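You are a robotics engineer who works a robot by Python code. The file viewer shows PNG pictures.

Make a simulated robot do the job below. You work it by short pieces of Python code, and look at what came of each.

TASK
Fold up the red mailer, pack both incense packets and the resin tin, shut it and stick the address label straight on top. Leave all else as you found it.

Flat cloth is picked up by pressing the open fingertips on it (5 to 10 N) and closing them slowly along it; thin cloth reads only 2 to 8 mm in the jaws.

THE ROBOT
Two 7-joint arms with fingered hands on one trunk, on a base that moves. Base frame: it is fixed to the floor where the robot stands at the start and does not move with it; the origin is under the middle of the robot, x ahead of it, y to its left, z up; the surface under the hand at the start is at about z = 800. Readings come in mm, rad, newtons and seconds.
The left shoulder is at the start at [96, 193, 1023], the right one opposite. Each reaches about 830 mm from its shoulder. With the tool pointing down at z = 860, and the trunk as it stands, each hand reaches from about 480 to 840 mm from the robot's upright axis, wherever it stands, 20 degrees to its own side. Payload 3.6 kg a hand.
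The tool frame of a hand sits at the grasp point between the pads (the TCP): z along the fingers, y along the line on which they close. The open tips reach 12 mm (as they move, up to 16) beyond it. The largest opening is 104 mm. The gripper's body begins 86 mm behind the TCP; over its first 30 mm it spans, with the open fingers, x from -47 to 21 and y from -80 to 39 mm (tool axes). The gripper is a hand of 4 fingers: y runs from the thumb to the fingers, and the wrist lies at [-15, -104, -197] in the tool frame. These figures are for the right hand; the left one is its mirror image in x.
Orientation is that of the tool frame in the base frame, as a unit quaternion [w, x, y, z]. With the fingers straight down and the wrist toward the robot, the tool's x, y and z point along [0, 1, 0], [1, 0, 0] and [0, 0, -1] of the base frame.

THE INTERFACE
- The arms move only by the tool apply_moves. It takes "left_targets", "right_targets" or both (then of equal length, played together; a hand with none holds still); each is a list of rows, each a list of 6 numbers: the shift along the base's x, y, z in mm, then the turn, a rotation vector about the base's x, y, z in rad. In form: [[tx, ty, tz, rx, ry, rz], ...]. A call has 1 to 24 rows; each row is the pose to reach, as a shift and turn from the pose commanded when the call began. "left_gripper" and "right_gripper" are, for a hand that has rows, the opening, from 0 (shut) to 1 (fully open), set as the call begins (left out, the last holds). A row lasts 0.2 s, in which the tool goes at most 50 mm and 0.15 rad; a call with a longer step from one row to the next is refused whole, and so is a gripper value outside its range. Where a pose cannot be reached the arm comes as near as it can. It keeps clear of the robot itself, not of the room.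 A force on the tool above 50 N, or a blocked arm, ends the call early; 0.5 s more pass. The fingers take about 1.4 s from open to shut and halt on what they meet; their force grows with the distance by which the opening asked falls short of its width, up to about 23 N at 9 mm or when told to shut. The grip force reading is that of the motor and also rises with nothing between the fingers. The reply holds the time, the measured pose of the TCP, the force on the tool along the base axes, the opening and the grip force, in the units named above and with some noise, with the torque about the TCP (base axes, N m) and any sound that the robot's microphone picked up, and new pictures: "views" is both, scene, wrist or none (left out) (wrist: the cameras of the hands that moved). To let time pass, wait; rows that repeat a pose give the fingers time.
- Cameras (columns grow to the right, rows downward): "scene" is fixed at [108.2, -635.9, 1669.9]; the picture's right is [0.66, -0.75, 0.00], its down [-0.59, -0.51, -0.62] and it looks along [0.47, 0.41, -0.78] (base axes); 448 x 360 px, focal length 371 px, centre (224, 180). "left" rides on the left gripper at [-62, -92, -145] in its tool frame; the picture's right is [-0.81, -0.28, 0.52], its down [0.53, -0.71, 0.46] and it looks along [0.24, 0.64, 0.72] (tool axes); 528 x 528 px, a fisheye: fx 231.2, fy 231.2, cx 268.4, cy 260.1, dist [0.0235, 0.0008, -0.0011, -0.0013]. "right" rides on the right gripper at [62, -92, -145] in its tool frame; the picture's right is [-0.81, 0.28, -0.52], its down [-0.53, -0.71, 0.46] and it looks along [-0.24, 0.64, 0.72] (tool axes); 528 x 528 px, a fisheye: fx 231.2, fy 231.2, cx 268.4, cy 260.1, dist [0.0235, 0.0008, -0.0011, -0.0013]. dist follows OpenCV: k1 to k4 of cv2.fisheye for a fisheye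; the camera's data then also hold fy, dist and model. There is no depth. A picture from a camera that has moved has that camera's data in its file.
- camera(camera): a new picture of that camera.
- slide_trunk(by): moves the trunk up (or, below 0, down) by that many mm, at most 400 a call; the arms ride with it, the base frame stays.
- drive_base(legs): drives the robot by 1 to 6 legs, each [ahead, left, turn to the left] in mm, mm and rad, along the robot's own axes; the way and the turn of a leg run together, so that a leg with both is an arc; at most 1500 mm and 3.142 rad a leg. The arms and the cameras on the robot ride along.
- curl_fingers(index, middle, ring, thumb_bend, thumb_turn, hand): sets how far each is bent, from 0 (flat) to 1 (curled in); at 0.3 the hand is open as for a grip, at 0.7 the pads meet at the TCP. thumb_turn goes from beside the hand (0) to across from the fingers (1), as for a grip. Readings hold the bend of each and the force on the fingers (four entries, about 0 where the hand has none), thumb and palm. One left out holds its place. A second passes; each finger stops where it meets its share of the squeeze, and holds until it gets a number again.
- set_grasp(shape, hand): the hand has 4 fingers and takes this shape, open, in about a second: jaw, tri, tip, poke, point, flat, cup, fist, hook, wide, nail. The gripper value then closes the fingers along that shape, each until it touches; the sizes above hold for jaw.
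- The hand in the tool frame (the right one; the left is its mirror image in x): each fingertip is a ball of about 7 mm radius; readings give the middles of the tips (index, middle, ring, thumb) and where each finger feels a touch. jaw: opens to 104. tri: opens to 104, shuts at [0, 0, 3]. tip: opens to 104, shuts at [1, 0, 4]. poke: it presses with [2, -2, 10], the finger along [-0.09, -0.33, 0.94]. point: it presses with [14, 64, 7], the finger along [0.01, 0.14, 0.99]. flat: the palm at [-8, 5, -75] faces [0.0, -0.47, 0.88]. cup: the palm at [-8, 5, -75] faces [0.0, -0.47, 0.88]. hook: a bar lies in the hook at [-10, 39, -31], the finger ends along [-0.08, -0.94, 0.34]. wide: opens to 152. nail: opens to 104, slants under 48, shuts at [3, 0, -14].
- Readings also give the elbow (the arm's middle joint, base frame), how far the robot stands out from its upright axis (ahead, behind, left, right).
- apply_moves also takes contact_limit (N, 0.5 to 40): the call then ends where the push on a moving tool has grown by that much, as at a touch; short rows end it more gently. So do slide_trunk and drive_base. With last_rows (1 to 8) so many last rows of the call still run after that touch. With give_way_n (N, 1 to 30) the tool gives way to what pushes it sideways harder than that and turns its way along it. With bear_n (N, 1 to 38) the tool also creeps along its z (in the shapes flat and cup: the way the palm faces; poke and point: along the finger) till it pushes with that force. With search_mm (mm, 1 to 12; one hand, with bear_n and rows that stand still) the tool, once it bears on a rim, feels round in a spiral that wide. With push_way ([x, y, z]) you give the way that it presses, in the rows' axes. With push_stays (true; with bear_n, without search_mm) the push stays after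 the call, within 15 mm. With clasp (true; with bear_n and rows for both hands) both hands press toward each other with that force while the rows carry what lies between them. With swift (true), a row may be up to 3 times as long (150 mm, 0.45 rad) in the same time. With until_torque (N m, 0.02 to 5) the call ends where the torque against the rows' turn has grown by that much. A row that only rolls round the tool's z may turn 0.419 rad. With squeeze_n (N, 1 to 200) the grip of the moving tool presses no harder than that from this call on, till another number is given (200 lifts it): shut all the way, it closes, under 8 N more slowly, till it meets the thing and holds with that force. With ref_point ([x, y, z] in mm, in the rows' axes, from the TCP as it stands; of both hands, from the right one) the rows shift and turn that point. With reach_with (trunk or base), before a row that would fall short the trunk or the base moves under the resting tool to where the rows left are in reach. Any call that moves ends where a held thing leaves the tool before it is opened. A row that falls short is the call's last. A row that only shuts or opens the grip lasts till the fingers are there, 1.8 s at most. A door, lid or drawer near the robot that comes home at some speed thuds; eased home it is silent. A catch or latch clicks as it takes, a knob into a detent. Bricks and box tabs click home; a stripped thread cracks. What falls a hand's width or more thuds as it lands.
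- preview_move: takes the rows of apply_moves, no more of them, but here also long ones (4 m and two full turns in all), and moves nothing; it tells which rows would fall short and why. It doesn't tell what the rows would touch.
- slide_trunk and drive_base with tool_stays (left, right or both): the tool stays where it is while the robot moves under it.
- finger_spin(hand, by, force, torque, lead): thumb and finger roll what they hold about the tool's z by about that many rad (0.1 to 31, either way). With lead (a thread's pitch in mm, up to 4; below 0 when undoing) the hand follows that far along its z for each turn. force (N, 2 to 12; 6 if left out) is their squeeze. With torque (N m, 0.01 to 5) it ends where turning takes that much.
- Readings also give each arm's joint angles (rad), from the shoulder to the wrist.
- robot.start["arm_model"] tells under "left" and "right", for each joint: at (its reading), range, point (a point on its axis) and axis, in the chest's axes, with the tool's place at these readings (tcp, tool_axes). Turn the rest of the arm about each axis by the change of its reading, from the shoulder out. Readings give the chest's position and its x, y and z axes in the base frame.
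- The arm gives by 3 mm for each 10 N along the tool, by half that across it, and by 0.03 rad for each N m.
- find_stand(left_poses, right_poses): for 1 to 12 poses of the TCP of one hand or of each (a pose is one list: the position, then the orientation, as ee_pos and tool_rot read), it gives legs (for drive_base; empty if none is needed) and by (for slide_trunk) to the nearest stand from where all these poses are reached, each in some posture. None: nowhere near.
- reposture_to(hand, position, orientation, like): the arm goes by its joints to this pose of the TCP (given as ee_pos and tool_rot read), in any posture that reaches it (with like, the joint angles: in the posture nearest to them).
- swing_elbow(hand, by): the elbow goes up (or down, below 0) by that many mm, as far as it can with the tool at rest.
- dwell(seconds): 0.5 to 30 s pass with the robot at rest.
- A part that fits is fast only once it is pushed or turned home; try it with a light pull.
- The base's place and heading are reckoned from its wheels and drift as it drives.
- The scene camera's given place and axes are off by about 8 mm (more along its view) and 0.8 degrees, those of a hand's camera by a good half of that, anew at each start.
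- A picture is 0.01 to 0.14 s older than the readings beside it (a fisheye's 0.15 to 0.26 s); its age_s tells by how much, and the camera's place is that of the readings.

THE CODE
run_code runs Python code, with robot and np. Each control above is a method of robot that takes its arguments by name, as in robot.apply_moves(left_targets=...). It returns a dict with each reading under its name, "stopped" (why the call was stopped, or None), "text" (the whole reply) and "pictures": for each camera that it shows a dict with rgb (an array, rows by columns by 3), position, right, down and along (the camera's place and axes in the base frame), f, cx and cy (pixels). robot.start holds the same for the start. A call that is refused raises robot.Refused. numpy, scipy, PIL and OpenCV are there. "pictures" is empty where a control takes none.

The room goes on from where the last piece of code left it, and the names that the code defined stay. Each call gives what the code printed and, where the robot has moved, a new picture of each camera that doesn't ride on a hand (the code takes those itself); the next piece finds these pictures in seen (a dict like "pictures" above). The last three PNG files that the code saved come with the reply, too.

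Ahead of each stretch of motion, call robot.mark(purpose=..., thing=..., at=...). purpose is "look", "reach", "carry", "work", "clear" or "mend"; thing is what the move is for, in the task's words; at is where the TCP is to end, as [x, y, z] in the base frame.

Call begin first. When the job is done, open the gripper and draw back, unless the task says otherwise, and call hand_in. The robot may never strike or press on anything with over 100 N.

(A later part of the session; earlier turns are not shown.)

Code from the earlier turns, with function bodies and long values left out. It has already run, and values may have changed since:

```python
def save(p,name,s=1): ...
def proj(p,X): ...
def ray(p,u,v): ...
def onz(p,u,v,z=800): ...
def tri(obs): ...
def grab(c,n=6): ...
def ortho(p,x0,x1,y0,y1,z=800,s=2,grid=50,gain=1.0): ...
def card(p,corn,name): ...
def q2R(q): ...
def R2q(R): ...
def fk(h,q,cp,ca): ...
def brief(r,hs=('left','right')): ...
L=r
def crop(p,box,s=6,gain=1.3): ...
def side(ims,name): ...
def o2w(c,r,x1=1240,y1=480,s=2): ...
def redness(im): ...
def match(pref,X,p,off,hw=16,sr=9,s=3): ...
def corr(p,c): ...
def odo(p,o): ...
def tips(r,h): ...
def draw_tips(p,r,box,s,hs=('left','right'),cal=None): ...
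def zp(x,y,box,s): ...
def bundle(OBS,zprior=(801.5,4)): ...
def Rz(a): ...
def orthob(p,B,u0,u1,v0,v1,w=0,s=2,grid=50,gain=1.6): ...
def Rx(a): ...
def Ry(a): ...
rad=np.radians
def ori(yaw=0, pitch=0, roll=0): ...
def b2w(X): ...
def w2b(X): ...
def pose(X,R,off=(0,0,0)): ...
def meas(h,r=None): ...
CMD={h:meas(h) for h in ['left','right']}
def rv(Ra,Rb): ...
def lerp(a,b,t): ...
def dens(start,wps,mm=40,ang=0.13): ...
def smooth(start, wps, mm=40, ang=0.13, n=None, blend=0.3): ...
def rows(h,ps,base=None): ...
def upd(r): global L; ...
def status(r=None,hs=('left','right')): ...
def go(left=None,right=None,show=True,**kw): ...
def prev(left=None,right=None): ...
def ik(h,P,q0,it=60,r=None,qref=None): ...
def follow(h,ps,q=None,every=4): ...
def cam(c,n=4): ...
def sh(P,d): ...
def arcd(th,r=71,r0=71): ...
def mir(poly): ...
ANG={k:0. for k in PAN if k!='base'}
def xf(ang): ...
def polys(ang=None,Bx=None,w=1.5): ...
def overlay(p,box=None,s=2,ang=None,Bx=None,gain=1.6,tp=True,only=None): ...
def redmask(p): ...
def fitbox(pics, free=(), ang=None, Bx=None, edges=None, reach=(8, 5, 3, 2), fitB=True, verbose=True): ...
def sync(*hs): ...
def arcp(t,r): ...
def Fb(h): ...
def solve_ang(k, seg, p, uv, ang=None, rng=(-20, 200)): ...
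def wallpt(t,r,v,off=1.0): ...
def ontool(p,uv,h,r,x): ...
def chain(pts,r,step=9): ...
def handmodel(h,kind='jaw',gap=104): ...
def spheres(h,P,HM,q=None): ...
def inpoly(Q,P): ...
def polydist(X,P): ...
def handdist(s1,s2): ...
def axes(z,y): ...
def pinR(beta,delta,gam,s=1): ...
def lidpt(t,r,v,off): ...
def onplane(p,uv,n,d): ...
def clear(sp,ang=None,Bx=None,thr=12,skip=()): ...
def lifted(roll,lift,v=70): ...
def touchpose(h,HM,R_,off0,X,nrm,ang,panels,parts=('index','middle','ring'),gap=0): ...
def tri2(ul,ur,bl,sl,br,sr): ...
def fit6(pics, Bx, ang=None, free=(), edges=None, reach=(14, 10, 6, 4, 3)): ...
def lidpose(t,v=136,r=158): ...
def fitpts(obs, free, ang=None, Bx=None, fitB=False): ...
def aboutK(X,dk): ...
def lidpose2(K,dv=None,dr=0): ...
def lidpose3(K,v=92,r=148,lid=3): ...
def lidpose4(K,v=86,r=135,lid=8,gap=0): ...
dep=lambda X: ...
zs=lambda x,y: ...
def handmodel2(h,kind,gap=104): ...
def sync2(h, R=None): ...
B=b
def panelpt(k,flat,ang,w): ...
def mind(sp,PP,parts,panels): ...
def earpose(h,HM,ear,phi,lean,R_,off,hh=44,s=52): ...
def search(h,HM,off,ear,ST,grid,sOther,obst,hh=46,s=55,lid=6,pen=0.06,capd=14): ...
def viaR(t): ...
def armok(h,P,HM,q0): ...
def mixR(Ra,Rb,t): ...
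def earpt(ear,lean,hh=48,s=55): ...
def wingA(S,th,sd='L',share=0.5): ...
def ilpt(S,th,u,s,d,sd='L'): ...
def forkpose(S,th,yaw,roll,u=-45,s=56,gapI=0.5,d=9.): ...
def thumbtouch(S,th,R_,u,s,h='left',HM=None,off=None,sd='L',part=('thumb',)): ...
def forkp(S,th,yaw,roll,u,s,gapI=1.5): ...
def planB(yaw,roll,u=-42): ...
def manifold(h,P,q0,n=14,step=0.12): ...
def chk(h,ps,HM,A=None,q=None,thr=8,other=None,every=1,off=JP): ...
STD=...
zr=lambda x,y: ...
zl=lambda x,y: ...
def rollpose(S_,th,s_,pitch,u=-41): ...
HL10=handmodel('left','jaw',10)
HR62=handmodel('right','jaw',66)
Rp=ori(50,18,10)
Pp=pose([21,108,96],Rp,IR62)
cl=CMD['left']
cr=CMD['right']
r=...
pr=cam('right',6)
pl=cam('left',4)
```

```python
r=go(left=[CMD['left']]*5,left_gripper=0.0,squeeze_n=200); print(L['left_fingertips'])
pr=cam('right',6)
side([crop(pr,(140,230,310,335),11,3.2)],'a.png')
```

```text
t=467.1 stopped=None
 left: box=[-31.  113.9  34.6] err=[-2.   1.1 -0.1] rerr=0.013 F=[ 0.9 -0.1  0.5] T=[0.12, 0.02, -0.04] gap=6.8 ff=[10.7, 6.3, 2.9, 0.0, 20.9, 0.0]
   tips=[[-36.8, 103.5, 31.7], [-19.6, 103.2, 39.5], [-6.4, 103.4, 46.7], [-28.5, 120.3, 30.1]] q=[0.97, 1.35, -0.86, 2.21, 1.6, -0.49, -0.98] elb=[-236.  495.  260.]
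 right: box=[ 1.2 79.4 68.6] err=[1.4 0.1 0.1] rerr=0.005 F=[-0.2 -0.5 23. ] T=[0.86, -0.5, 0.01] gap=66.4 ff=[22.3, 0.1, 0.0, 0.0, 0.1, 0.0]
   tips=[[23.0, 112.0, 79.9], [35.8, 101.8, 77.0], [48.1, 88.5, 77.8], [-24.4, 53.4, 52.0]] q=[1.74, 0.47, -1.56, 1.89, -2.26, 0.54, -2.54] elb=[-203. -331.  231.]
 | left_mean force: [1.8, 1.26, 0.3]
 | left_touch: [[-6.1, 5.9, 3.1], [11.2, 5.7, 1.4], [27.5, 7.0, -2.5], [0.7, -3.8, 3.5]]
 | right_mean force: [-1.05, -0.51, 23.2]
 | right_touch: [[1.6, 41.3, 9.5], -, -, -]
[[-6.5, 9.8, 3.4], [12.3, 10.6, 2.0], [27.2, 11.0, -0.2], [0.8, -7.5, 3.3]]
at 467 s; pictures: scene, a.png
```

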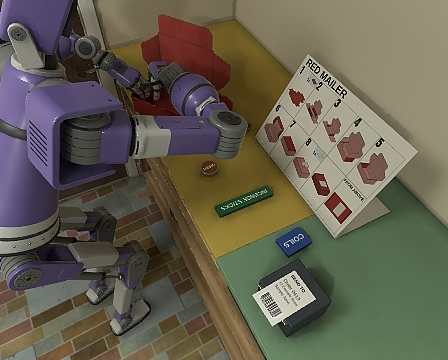

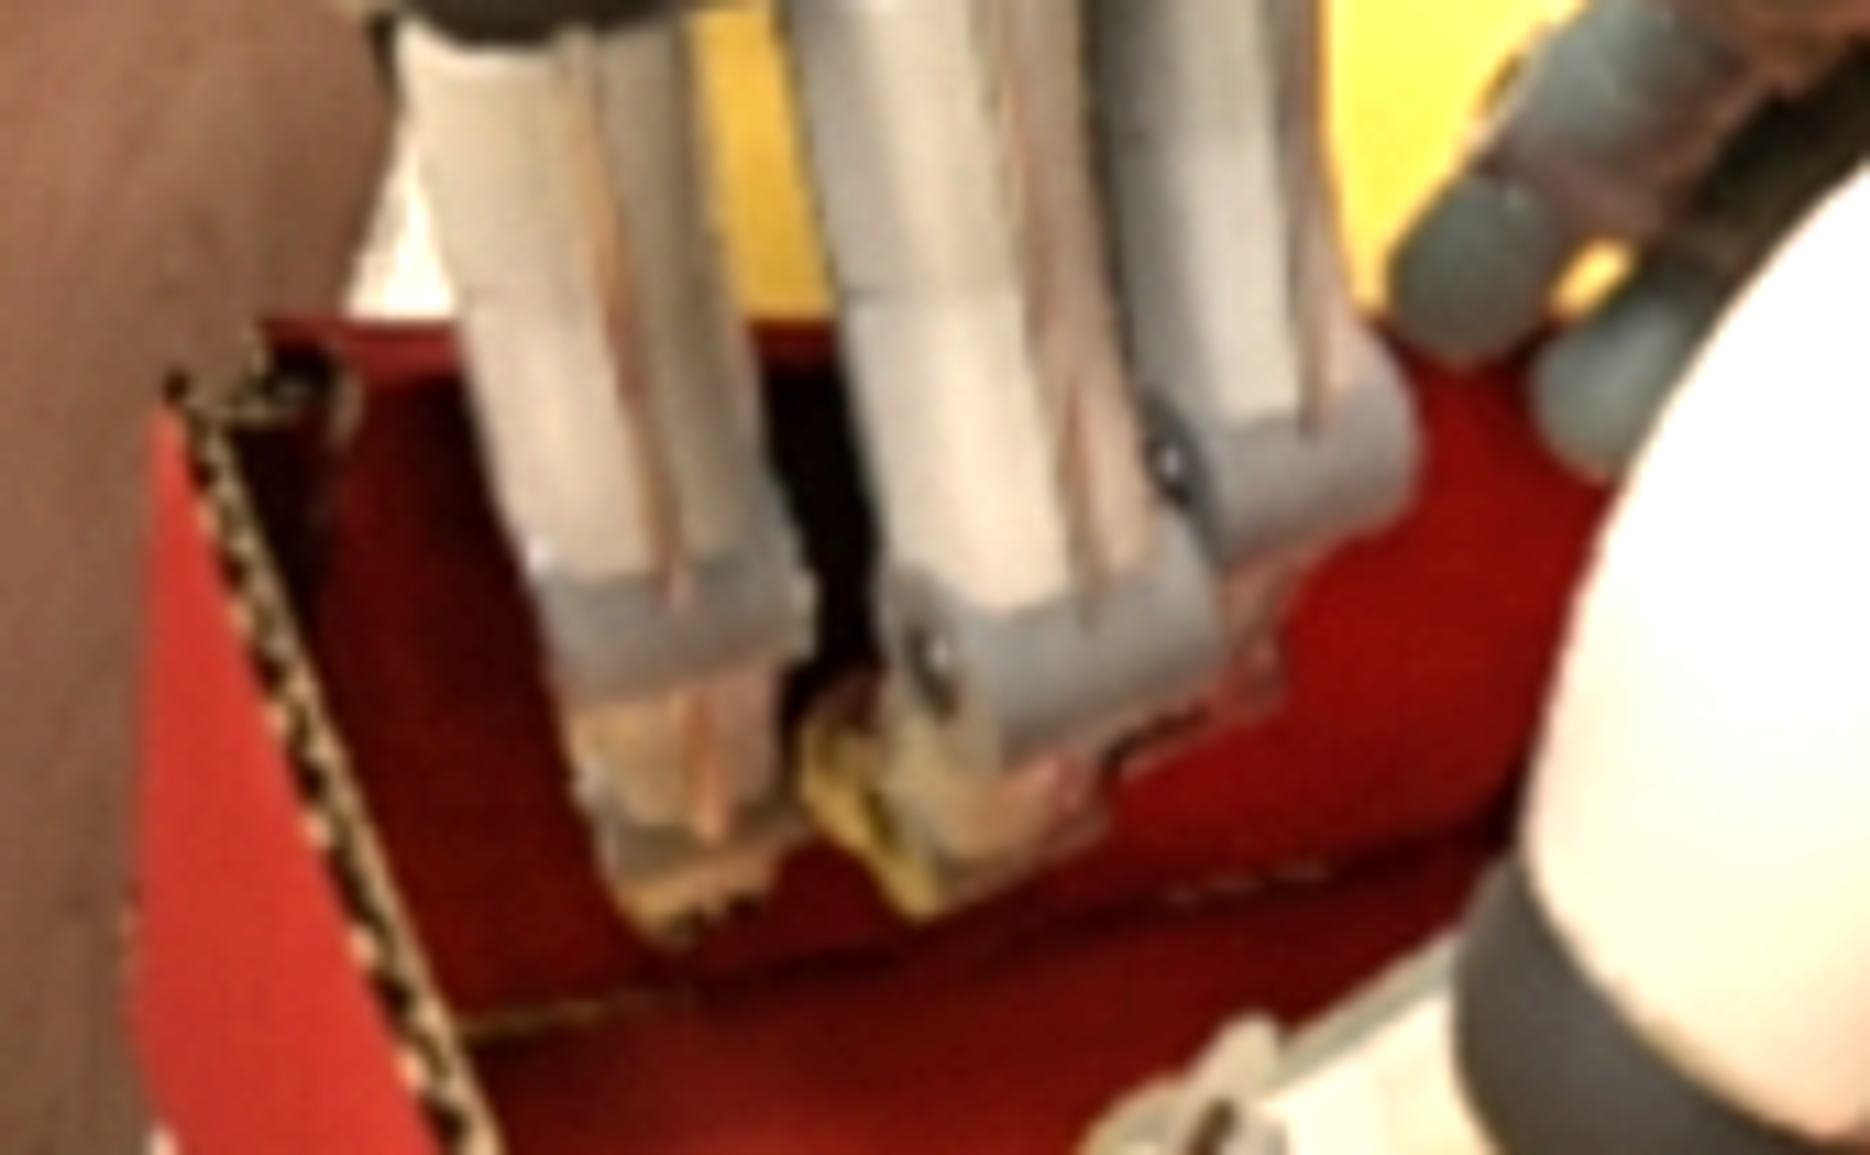

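```python
c=CMD['left']; WC=np.array([3,1.2,3.0]); Xc=w2b(c[0]+c[1]@WC); Rc=Rz(B[3]).T@c[1]
ps_=[pose(Xc+[0,0.5*t,-4.5*t],Rx(rad(17*t))@Rc,WC) for t in np.linspace(0,1,7)[1:]]
sR=spheres('right',meas('right'),HR62,np.array(L['right_joint angles']))
print(handdist(spheres('left',ps_[-1],HL10),sR))
r=go(left=ps_+[ps_[-1]]*2); print(L['left_fingertips'])
pr=cam('right',6)
side([crop(pr,(140,230,310,335),11,3.2)],'a.png')
```

```text
(8, 'middle', 'thumb')
t=468.8 stopped=None
 left: box=[-30.8 111.5  34.3] err=[-1.8 -1.2  3.6] rerr=0.008 F=[ 1.2 -0.8  7. ] T=[-0.07, 0.03, 0.01] gap=6.3 ff=[13.4, 5.8, 0.2, 0.0, 19.0, 0.0]
   tips=[[-35.8, 101.6, 28.6], [-20.1, 101.4, 37.3], [-6.7, 101.2, 44.5], [-29.3, 120.4, 32.6]] q=[1.13, 1.19, -0.88, 2.28, 1.2, -0.92, -0.58] elb=[-205.  468.  233.]
 right: box=[ 1.3 79.1 68.7] err=[ 1.6 -0.3  0.2] rerr=0.007 F=[ 1.3  0.2 23.3] T=[0.88, -0.45, -0.02] gap=67.0 ff=[22.2, 0.0, 0.0, 0.0, 0.1, 0.1]
   tips=[[23.2, 111.7, 80.0], [36.0, 101.4, 77.1], [48.2, 88.1, 77.8], [-24.3, 53.1, 52.2]] q=[1.74, 0.47, -1.56, 1.89, -2.26, 0.54, -2.54] elb=[-203. -331.  231.]
 | left_mean force: [1.42, -1.16, 6.99]
 | left_touch: [[-5.5, 6.9, 3.9], [10.9, 3.8, 0.4], -, [0.3, -4.5, 3.7]]
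 | right_mean force: [1.22, -0.21, 23.21]
 | right_touch: [[2.1, 42.0, 9.9], -, -, -]
[[-5.7, 10.5, 3.5], [12.0, 9.1, 0.5], [26.9, 7.9, -1.8], [0.0, -8.9, 2.3]]
at 469 s; pictures: scene, a.png
```

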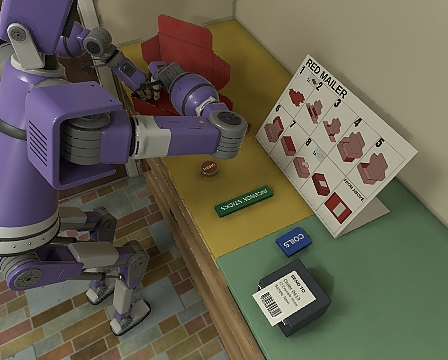

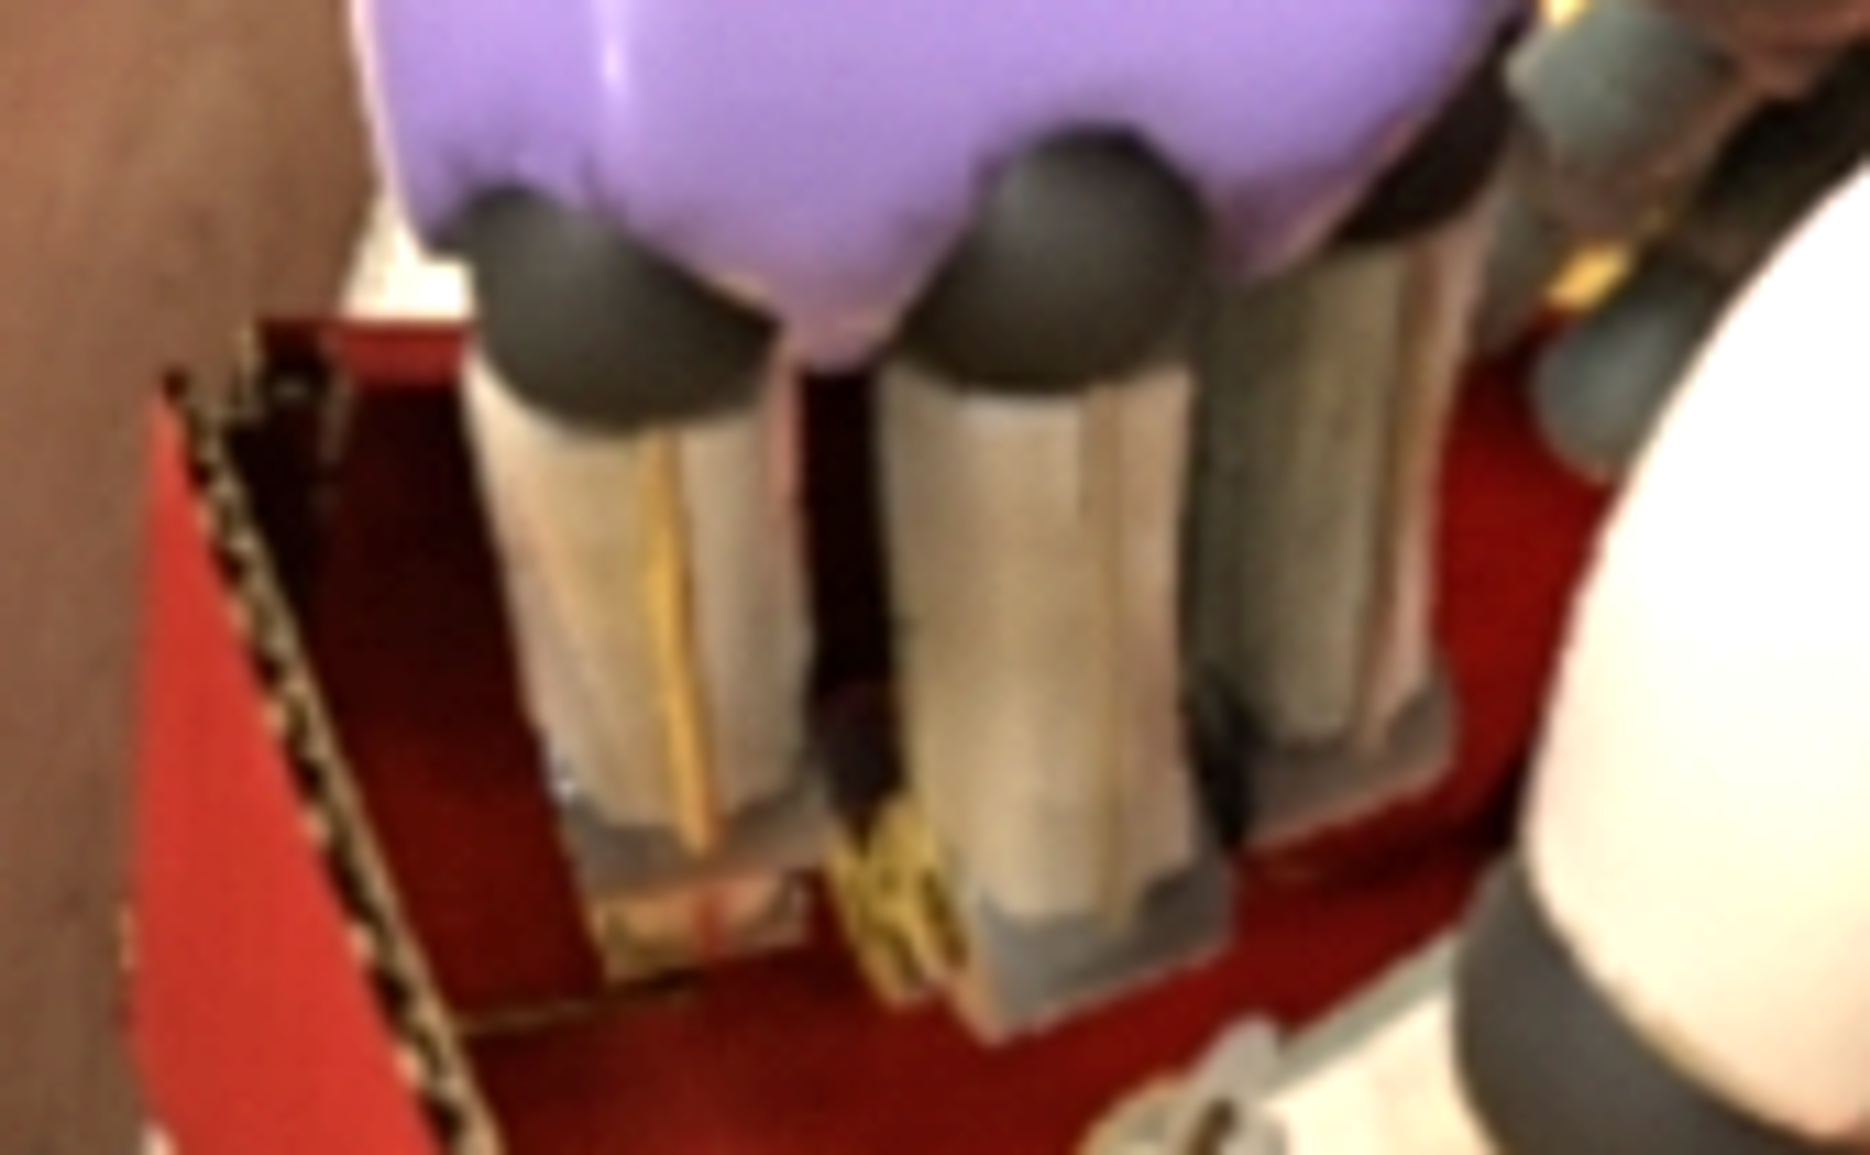

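```python
pr=cam('right',10)
overlay(pr,s=1.9,gain=2.3).save('a.png')
```

```text
at 469 s; pictures: a.png
```

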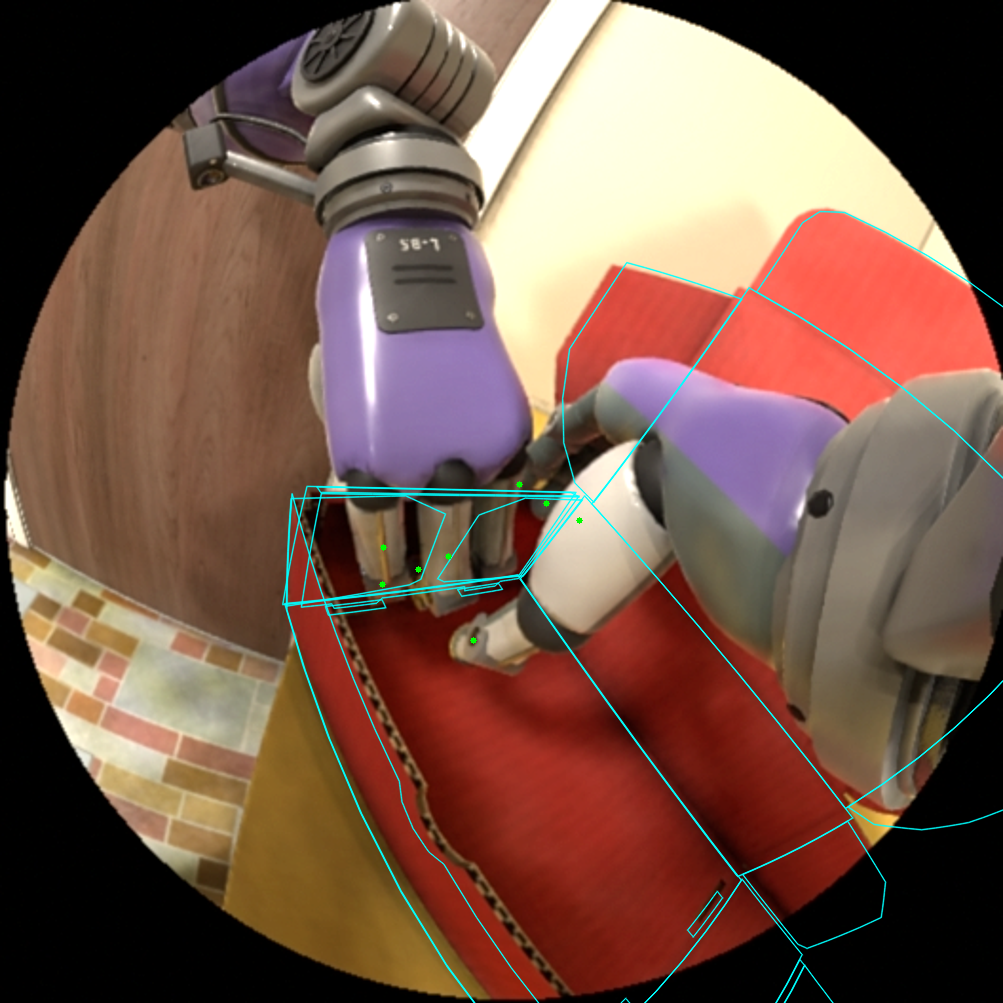

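```python
pl=cam('left',6)
a,b=fitbox([pl,pr],free=('F','K','lid','dL'),edges=('SL','F','K','lid','tuck','dL','base','SR','IR','eFR'),ang=dict(ANG,PL=88,IL=92),Bx=[746,157,800,0.195])
im=crop(pr,(165,300,215,335),30,5.0); im.save('a.png')
overlay(pr,(165,300,215,335),30,ang=a,Bx=b,gain=5.0,only=('slot2','IL','base','SL')).save('b.png')
crop(pr,(350,450,400,505),20,3.5).save('c.png')
I=pr['rgb'].astype(float)
for x in (184,188,192,196):
    print(x,[tuple(I[y,x].astype(int).tolist()) for y in range(316,327)])
```

```text
n [236, 82] med 0.36 B [746.0872 157.7434 800.       0.2007] {'F': np.float64(84.1), 'K': np.float64(79.2), 'lid': np.float64(-47.5), 'dL': np.float64(61.0)}
184 [(26, 3, 0), (28, 4, 1), (28, 5, 2), (26, 4, 1), (23, 3, 0), (22, 6, 1), (23, 9, 3), (22, 9, 3), (17, 3, 0), (17, 2, 0), (20, 2, 0)]
188 [(27, 4, 1), (27, 4, 1), (25, 4, 1), (24, 3, 1), (21, 4, 0), (22, 7, 2), (26, 12, 6), (21, 7, 2), (18, 3, 0), (20, 3, 1), (22, 3, 1)]
192 [(23, 3, 0), (22, 2, 0), (22, 3, 1), (20, 3, 0), (20, 4, 1), (24, 11, 6), (23, 8, 3), (21, 5, 1), (23, 4, 1), (23, 3, 2), (24, 3, 2)]
196 [(36, 24, 13), (39, 26, 14), (36, 22, 12), (24, 11, 3), (20, 7, 0), (23, 8, 2), (26, 8, 3), (27, 6, 2), (28, 5, 2), (28, 5, 2), (28, 5, 2)]
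at 469 s; pictures: a.png, b.png, c.png
```

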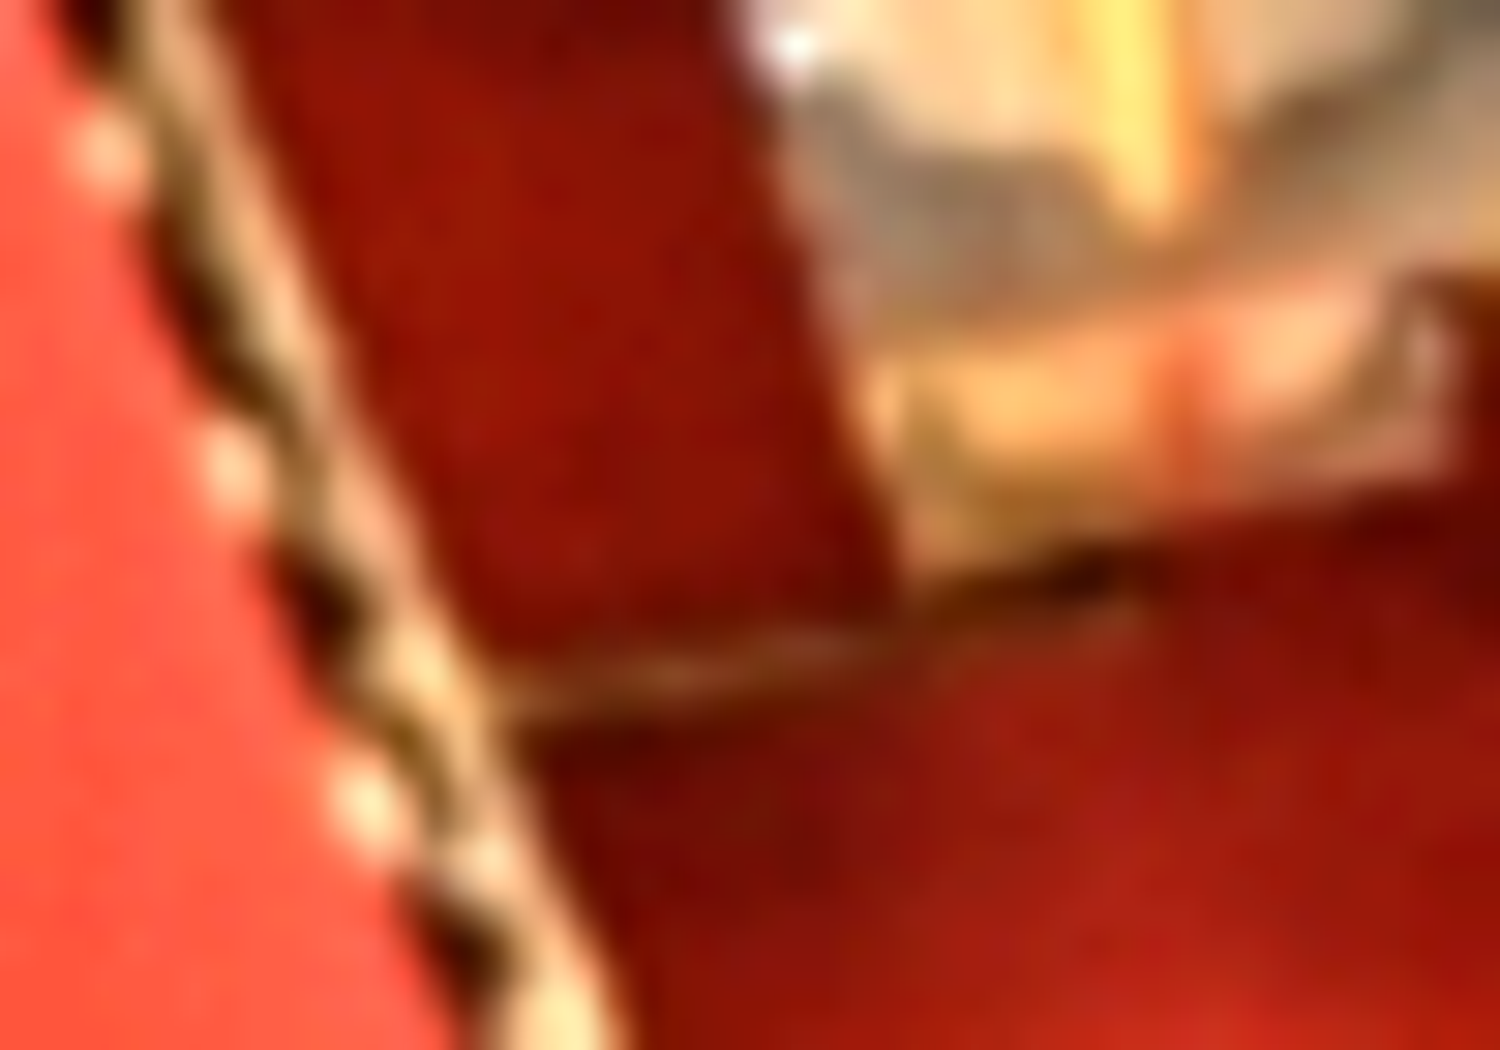

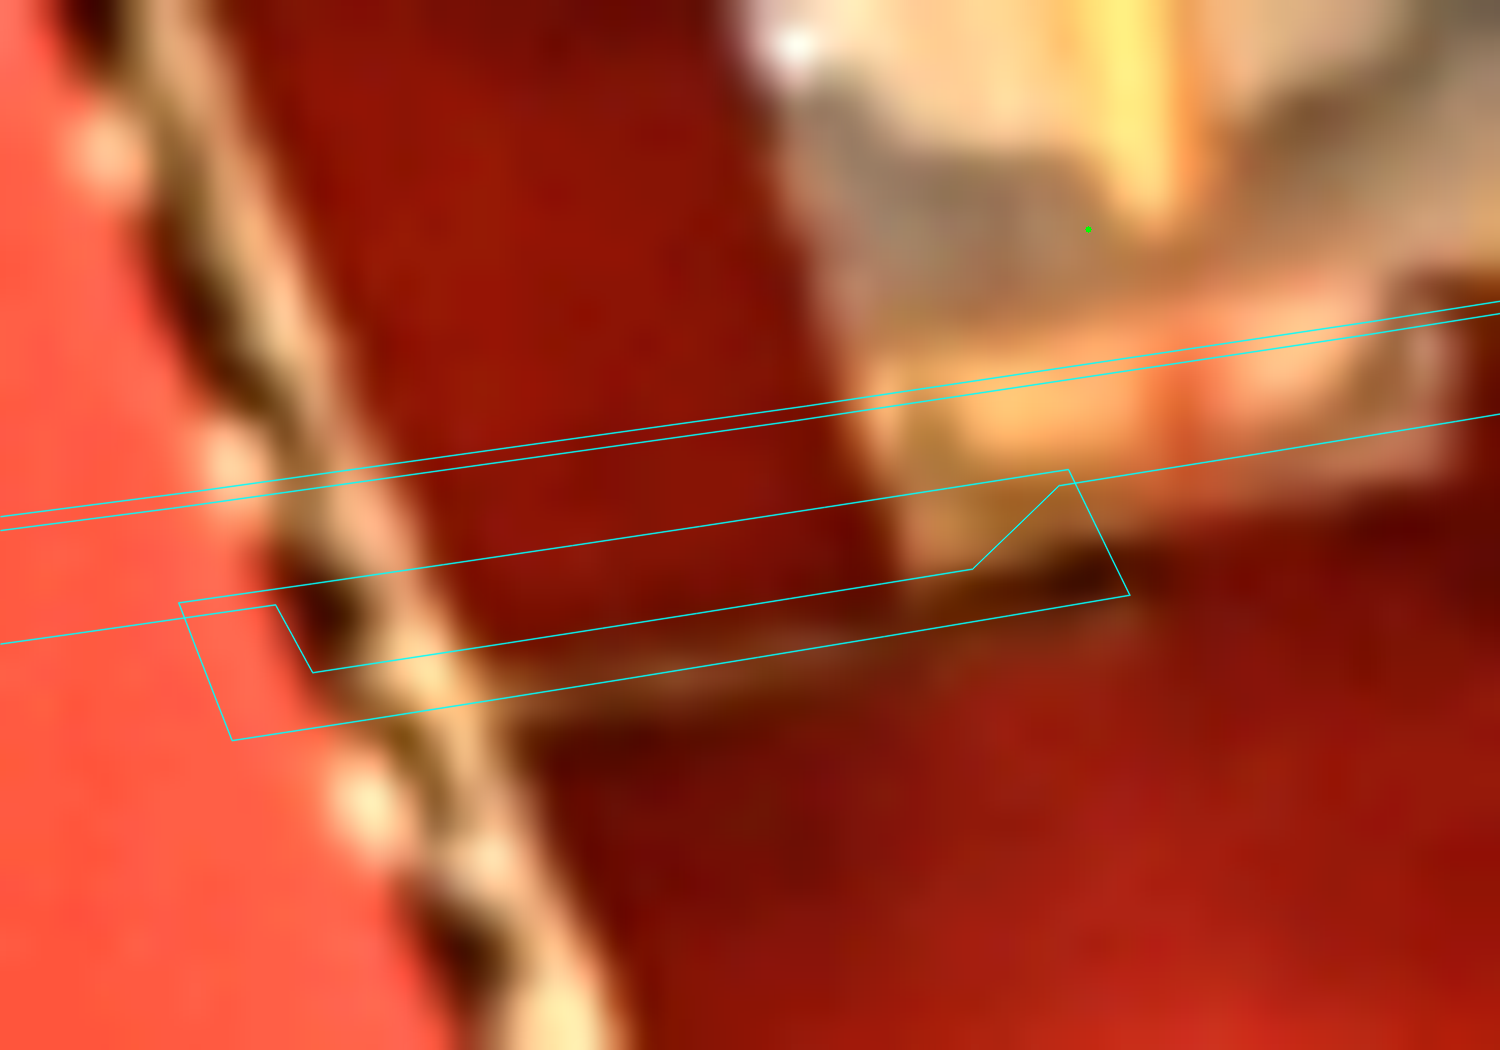

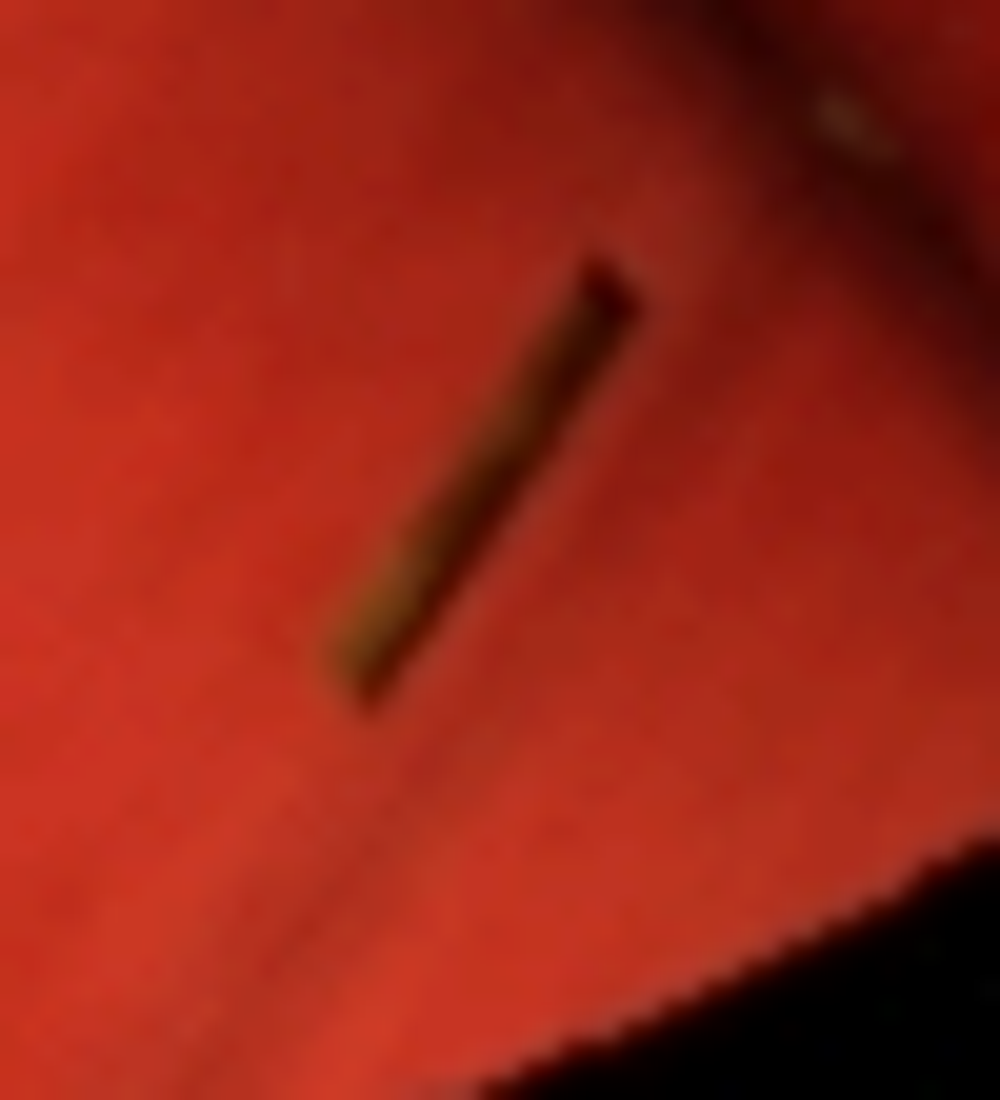

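```python
B[:]=b; ANG.update(F=85,K=84,lid=0,dL=60,PL=88,IL=92)
m=meas('right'); Rr=pose([0,0,0],np.eye(3))[1]
Pq=(m[0].copy(),Pp[1])
sync2('right',Pp[1])
r=go(right=[sh(Pq,[0,0,1]),sh(Pq,[0,-1.5,6]),sh(Pq,[0,-4.5,6.5]),sh(Pq,[0,-5,3])],show=False); print(Fb('right'),w2b(tips(L,'right'))[0], [l for l in r['text'].split('\n') if l.split(':')[0] not in STD])
r=go(right=[CMD['right']]*12,bear_n=28,push_way=[0,0,-1.])
pr=cam('right',6)
side([crop(pr,(140,230,310,335),11,3.2)],'a.png')
```

```text
right cmd-meas [ -1.5  -0.9 -14.9] fit 0.7
[-1.0847 -1.8203  1.2   ] [ 20.4977 102.2257  80.9148] ['left_touch: [[-6.4, 5.8, 4.1], [9.9, 4.2, 1.0], -, [0.4, -3.3, 3.0]]', 'right_touch: [[10.1, 38.9, 12.0], -, -, -]']
t=473.0 stopped=None
 left: box=[-29.3 113.7  34.4] err=[-0.8  0.5  3.7] rerr=0.005 F=[3.4 2.2 6.2] T=[-0.06, -0.01, 0.05] gap=4.6 ff=[14.5, 4.6, 0.0, 0.0, 20.6, 0.0]
   tips=[[-35.4, 105.7, 27.9], [-20.7, 104.6, 37.0], [-5.6, 102.6, 44.6], [-27.4, 124.1, 33.0]] q=[1.13, 1.19, -0.88, 2.28, 1.2, -0.92, -0.58] elb=[-190.  476.  232.]
 right: box=[-1.4 76.2 66.6] err=[0. 0. 0.] rerr=0.000 F=[-6.7 -2.4 32.3] T=[1.4, -0.5, 0.16] gap=67.0 ff=[32.0, 0.0, 0.1, 0.0, 0.0, 0.0]
   tips=[[22.0, 108.1, 79.0], [33.6, 97.5, 75.7], [45.6, 83.9, 76.3], [-27.7, 50.4, 48.4]] q=[1.73, 0.48, -1.56, 1.88, -2.25, 0.5, -2.57] elb=[-225. -330.  228.]
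 | left_mean force: [1.17, 5.52, 7.33]
 | left_touch: [[-7.2, 6.1, 3.9], [10.3, 2.6, 2.4], -, [0.4, -3.9, 2.5]]
 | right_mean force: [-5.85, -5.03, 22.01]
 | right_touch: [[8.2, 43.9, 10.6], -, -, -]
 | heard: click, click
at 473 s; pictures: scene, a.png
```

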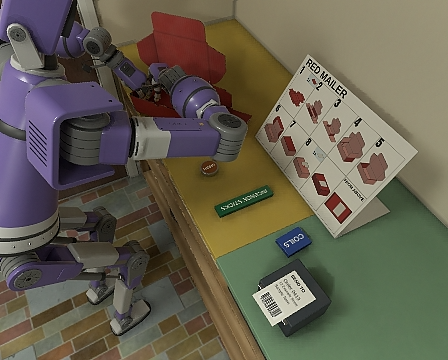

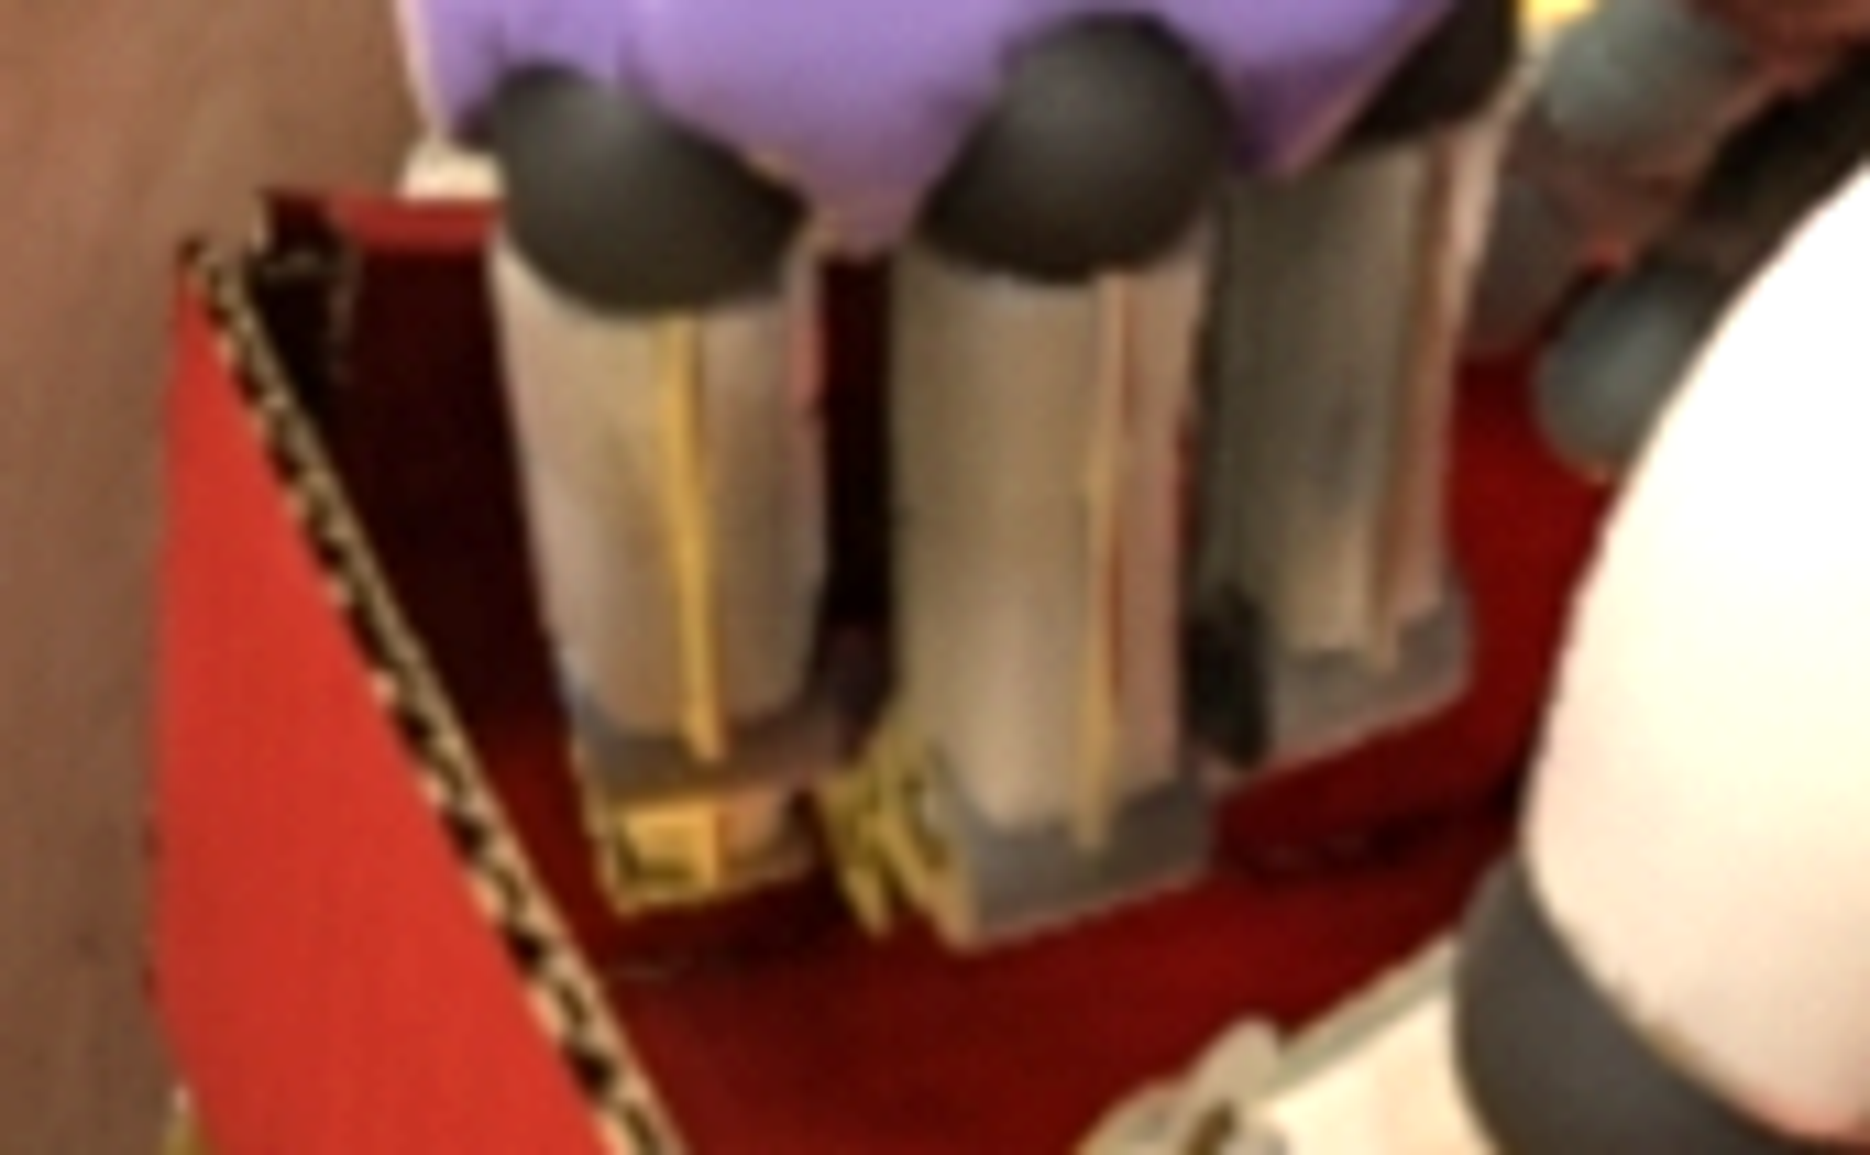

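```python
ANG.update(SL=90,PL=92,IL=88,F=85,K=85,eFL=90,eKL=90)
def earp(h,HM,ear,phi,lean,R_,off,hh=50,s=50,parts=('index','middle','ring'),A0=None):
    wall=ear[1]; sg=1 if wall=='K' else -1; sv=1 if ear[2]=='L' else -1
    A=dict(A0 or ANG); A[wall]=lean; A[ear]=phi
    X=panelpt(ear,(sg*(74.5+hh),sv*(113+s)),A,1.2); n=panelpt(ear,(sg*(74.5+hh),sv*(113+s)),A,0.2)-X; PP=polys(A,None,1.2); d=45.
    for _ in range(12):
        v=np.vstack(list(spheres(h,pose(X+n*d,R_,off),{k:HM[k] for k in parts}).values())); d-=(polydist(v[:,:3],PP[ear])-v[:,3]).min()-0.3
    return pose(X+n*d,R_,off),A
IR62=np.array([5.6,39.8,4.0])
qR=np.array(L['right_joint angles'])
for g in [(0,0,40),(10,-10,40),(-10,-10,35),(15,0,30)]:
    print(g); q=qR
    for phi in (0,30,60,90,120,150):
        P,A=earp('right',HR62,'eKR',phi,87,ori(*g),IR62); q=chk('right',[P],HR62,A,q,thr=12,off=IR62)
```

```text
(0, 0, 40)
  0 [  88. -163.   51.] e 0 [ 1.8  0.9 -1.5  1.6 -1.4  0.5 -2.7]  index-eKR:-1 middle-eKR:2 ring-eKR:6 
  0 [  60. -161.   52.] e 0 [ 1.8  1.  -1.6  1.8 -1.5  0.4 -2.6]  index-eKR:-1 middle-eKR:6 
  0 [  38. -146.   53.] e 0 [ 1.8  1.  -1.6  1.9 -1.7  0.4 -2.4]  index-eKR:-1 middle-eKR:11 
  0 [  27. -121.   54.] e 0 [ 1.8  1.  -1.6  2.  -1.9  0.4 -2.1]  index-eKR:-1 middle-eKR:12 
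  0 [ 30. -95.  54.] e 0 [ 1.7  0.9 -1.6  2.  -2.1  0.5 -2. ]  index-eKR:-1 middle-eKR:9 
  0 [ 45. -74.  53.] e 0 [ 1.7  0.9 -1.6  1.9 -2.1  0.5 -1.9]  index-eKR:-1 middle-K:11 middle-eKR:2 middle-dR:11 ring-eKR:11 
(10, -10, 40)
  0 [  86. -163.   51.] e 14 [ 1.5  0.7 -0.9  1.3 -1.5  1.1 -3. ]  index-eKR:-1 middle-eKR:2 ring-eKR:9 
  0 [  60. -161.   52.] e 0 [ 1.3  0.6 -0.7  1.4 -1.6  1.2 -3. ]  index-eKR:-1 middle-eKR:8 
  0 [  38. -145.   53.] e 0 [ 1.3  0.7 -0.7  1.6 -1.6  1.2 -2.9]  index-eKR:-1 middle-eKR:11 
  0 [  27. -121.   54.] e 0 [ 1.3  0.7 -0.7  1.7 -1.6  1.2 -2.8]  index-eKR:-1 middle-eKR:11 
  0 [ 30. -95.  54.] e 0 [ 1.3  0.7 -0.7  1.7 -1.7  1.2 -2.8]  index-eKR:-1 middle-eKR:8 
  0 [ 40. -77.  53.] e 0 [ 1.3  0.6 -0.8  1.7 -1.7  1.2 -2.7]  index-eKR:5 middle-K:3 middle-lid:3 middle-eKR:-1 middle-dR:3 ring-K:8 ring-eKR:7 
(-10, -10, 35)
  0 [  87. -163.   51.] e 0 [ 1.8  0.9 -1.5  1.7 -1.7  0.7 -2.3]  index-eKR:0 middle-eKR:-1 ring-eKR:3 
  0 [  60. -161.   52.] e 0 [ 1.8  0.9 -1.5  1.8 -1.7  0.7 -2.3]  index-eKR:-1 middle-eKR:5 
  0 [  38. -146.   53.] e 0 [ 1.7  1.  -1.5  1.9 -1.8  0.7 -2.1]  index-eKR:-1 middle-eKR:10 
  0 [  27. -122.   54.] e 0 [ 1.7  0.9 -1.5  2.  -1.9  0.7 -2. ]  index-eKR:-1 
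  0 [ 30. -95.  54.] e 0 [ 1.7  0.9 -1.5  2.  -2.   0.7 -1.9]  index-eKR:-1 middle-eKR:11 
  0 [ 45. -74.  53.] e 0 [ 1.7  0.8 -1.5  1.9 -2.1  0.8 -1.9]  index-eKR:-1 middle-K:11 middle-lid:12 middle-eKR:4 middle-dR:11 
(15, 0, 30)
  0 [  86. -163.   51.] e 1 [ 1.5  0.8 -1.   1.5 -1.6  0.9 -3. ]  index-eKR:-1 middle-eKR:4 ring-eKR:12 
  0 [  60. -161.   52.] e 0 [ 1.5  0.8 -1.   1.6 -1.6  0.9 -3. ]  index-eKR:-1 middle-eKR:10 
  0 [  38. -146.   53.] e 0 [ 1.4  0.9 -1.   1.8 -1.6  0.9 -2.9]  index-eKR:-1 
  0 [  27. -122.   54.] e 0 [ 1.4  0.9 -1.1  1.8 -1.7  0.9 -2.7]  index-eKR:-1 
  0 [ 30. -95.  54.] e 0 [ 1.4  0.8 -1.1  1.9 -1.8  0.9 -2.6]  index-eKR:-1 middle-eKR:8 
  0 [ 43. -75.  53.] e 0 [ 1.5  0.8 -1.1  1.8 -1.8  0.9 -2.6]  index-eKR:2 middle-K:7 middle-lid:5 middle-eKR:-1 middle-dR:5 ring-K:7 ring-eKR:5 ring-dR:6
at 473 s; pictures: none, as the robot has not moved
```

```python
RE=ori(-10,-10,35)
sync2('right',Pp[1]); c=CMD['right']; m=meas('right'); c1=(m[0]+np.array([0,0,14.]),Pp[1])
EK=[earp('right',HR62,'eKR',phi,87 if phi<120 else 85,RE,IR62) for phi in (0,15,30,45,60,75,90,105,120,135,150)]
wps=[pose([20,60,125],Rp,IR62),pose([25,-70,135],mixR(Rp,RE,0.6),IR62),pose([45,-205,85],RE,IR62),pose([104,-206,56],RE,IR62),pose([98,-166,51],RE,IR62)]
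pa=[c1]+smooth(c1,wps,mm=30,ang=0.12)
sL=spheres('left',meas('left'),HL10,np.array(L['left_joint angles']))
q=chk('right',pa,HR62,ANG,thr=12,off=IR62,other=sL)
A1=dict(ANG,eKR=81)
for g in [(-10,-10,35),(0,0,35),(20,0,25)]:
    print(g); q2=q
    for phi in (0,30,60,90,120,150):
        P,A=earp('right',HR62,'eFR',phi,87,ori(*g),IR62,A0=A1); q2=chk('right',[P],HR62,A,q2,thr=12,off=IR62,other=sL)
```

```text
right cmd-meas [  1.9  -2.3 -22.1] fit 0.9
  0 [ 22. 108.  90.] e 0 [ 1.8  0.5 -1.6  1.9 -2.2  0.6 -2.5]  index-SL:11 index-PL:9 index-IL:9 middle-PL:10 middle-IL:10 8
  1 [ 21.  84. 107.] e 0 [ 1.9  0.5 -1.6  1.9 -2.   0.6 -2.6]   24
  2 [ 21.  58. 120.] e 0 [ 1.9  0.6 -1.6  1.9 -1.9  0.6 -2.7]   34
  3 [ 22.  28. 127.] e 0 [ 1.9  0.7 -1.6  2.  -1.9  0.6 -2.6]   54
  4 [ 24.   2. 130.] e 0 [ 1.9  0.7 -1.5  2.  -1.9  0.6 -2.5]   76
  5 [ 24. -22. 132.] e 0 [ 1.9  0.8 -1.5  2.  -1.9  0.6 -2.5]   97
  6 [ 26. -49. 131.] e 0 [ 1.9  0.9 -1.5  2.  -1.8  0.7 -2.4]   122
  7 [ 29. -79. 127.] e 0 [ 1.9  0.9 -1.5  2.  -1.8  0.7 -2.4]   150
  8 [  32. -110.  119.] e 0 [ 1.9  1.  -1.5  2.  -1.7  0.7 -2.4]   179
  9 [  36. -141.  109.] e 0 [ 1.9  1.  -1.5  1.9 -1.7  0.7 -2.4]   208
  10 [  43. -171.   97.] e 0 [ 1.9  1.  -1.5  1.9 -1.6  0.7 -2.4]   237
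  11 [  55. -197.   83.] e 0 [ 1.9  1.  -1.5  1.8 -1.5  0.7 -2.4]   257
  12 [  79. -206.   68.] e 0 [ 1.8  0.9 -1.5  1.6 -1.5  0.7 -2.5]   263
  13 [ 100. -195.   56.] e 0 [ 1.8  0.9 -1.5  1.5 -1.5  0.7 -2.5]   255
  14 [  98. -166.   51.] e 0 [ 1.8  0.8 -1.6  1.6 -1.6  0.7 -2.4]  index-eKR:9 middle-eKR:8 ring-eKR:12 226
(-10, -10, 35)
  0 [ -93. -163.   50.] e 0 [ 1.8  1.4 -1.6  2.3 -2.   0.6 -2. ]  index-eFR:6 middle-eFR:-1 228
  0 [ -59. -160.   52.] e 0 [ 1.8  1.3 -1.6  2.2 -2.   0.6 -2. ]  index-eFR:-1 middle-eFR:4 219
  0 [ -38. -145.   53.] e 0 [ 1.8  1.2 -1.6  2.2 -2.   0.6 -2. ]  index-eFR:-1 middle-eFR:12 203
  0 [ -27. -122.   54.] e 0 [ 1.8  1.1 -1.6  2.2 -2.1  0.7 -1.9]  index-eFR:-1 179
  0 [-30. -96.  54.] e 0 [ 1.8  1.  -1.6  2.2 -2.2  0.7 -1.7]  index-eFR:-1 middle-eFR:10 153
  0 [-45. -74.  53.] e 0 [ 1.7  1.  -1.6  2.3 -2.3  0.8 -1.6]  index-eFR:-1 middle-eFR:4 ring-eFR:10 132
(0, 0, 35)
  0 [ -94. -163.   50.] e 0 [ 1.7  1.4 -1.6  2.3 -2.1  0.4 -2.1]  index-eFR:8 middle-eFR:-1 ring-eFR:10 228
  0 [ -59. -160.   52.] e 0 [ 1.7  1.3 -1.6  2.2 -2.   0.4 -2.1]  index-eFR:-1 middle-eFR:3 219
  0 [ -38. -145.   53.] e 0 [ 1.7  1.2 -1.6  2.2 -2.1  0.5 -2.1]  index-eFR:-1 middle-eFR:11 203
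  0 [ -27. -122.   54.] e 0 [ 1.7  1.1 -1.6  2.2 -2.2  0.5 -1.9]  index-eFR:-1 179
  0 [-29. -96.  54.] e 0 [ 1.7  1.1 -1.6  2.2 -2.3  0.6 -1.8]  index-eFR:-1 middle-eFR:11 153
  0 [-44. -74.  53.] e 0 [ 1.6  1.  -1.5  2.3 -2.4  0.7 -1.7]  index-eFR:-1 middle-eFR:6 132
(20, 0, 25)
  0 [-102. -163.   50.] e 0 [ 1.8  1.3 -1.6  2.2 -1.6  0.6 -2.9]  middle-eFR:-1 ring-eFR:6 230
  0 [ -63. -163.   52.] e 0 [ 1.8  1.2 -1.6  2.1 -1.5  0.6 -2.9]  index-eFR:3 middle-eFR:-1 ring-eFR:11 222
  0 [ -38. -145.   53.] e 0 [ 1.8  1.1 -1.6  2.  -1.6  0.6 -2.8]  index-eFR:-1 middle-eFR:6 203
  0 [ -27. -122.   54.] e 0 [ 1.8  1.1 -1.6  2.  -1.7  0.6 -2.7]  index-eFR:-1 179
  0 [-30. -96.  54.] e 0 [ 1.8  1.  -1.6  2.1 -1.8  0.6 -2.5]  index-eFR:-1 ring-eKR:11 153
  0 [-44. -74.  53.] e 0 [ 1.8  1.  -1.6  2.2 -1.9  0.7 -2.4]  index-eFR:-1 middle-eFR:11 132
at 473 s; pictures: scene
```

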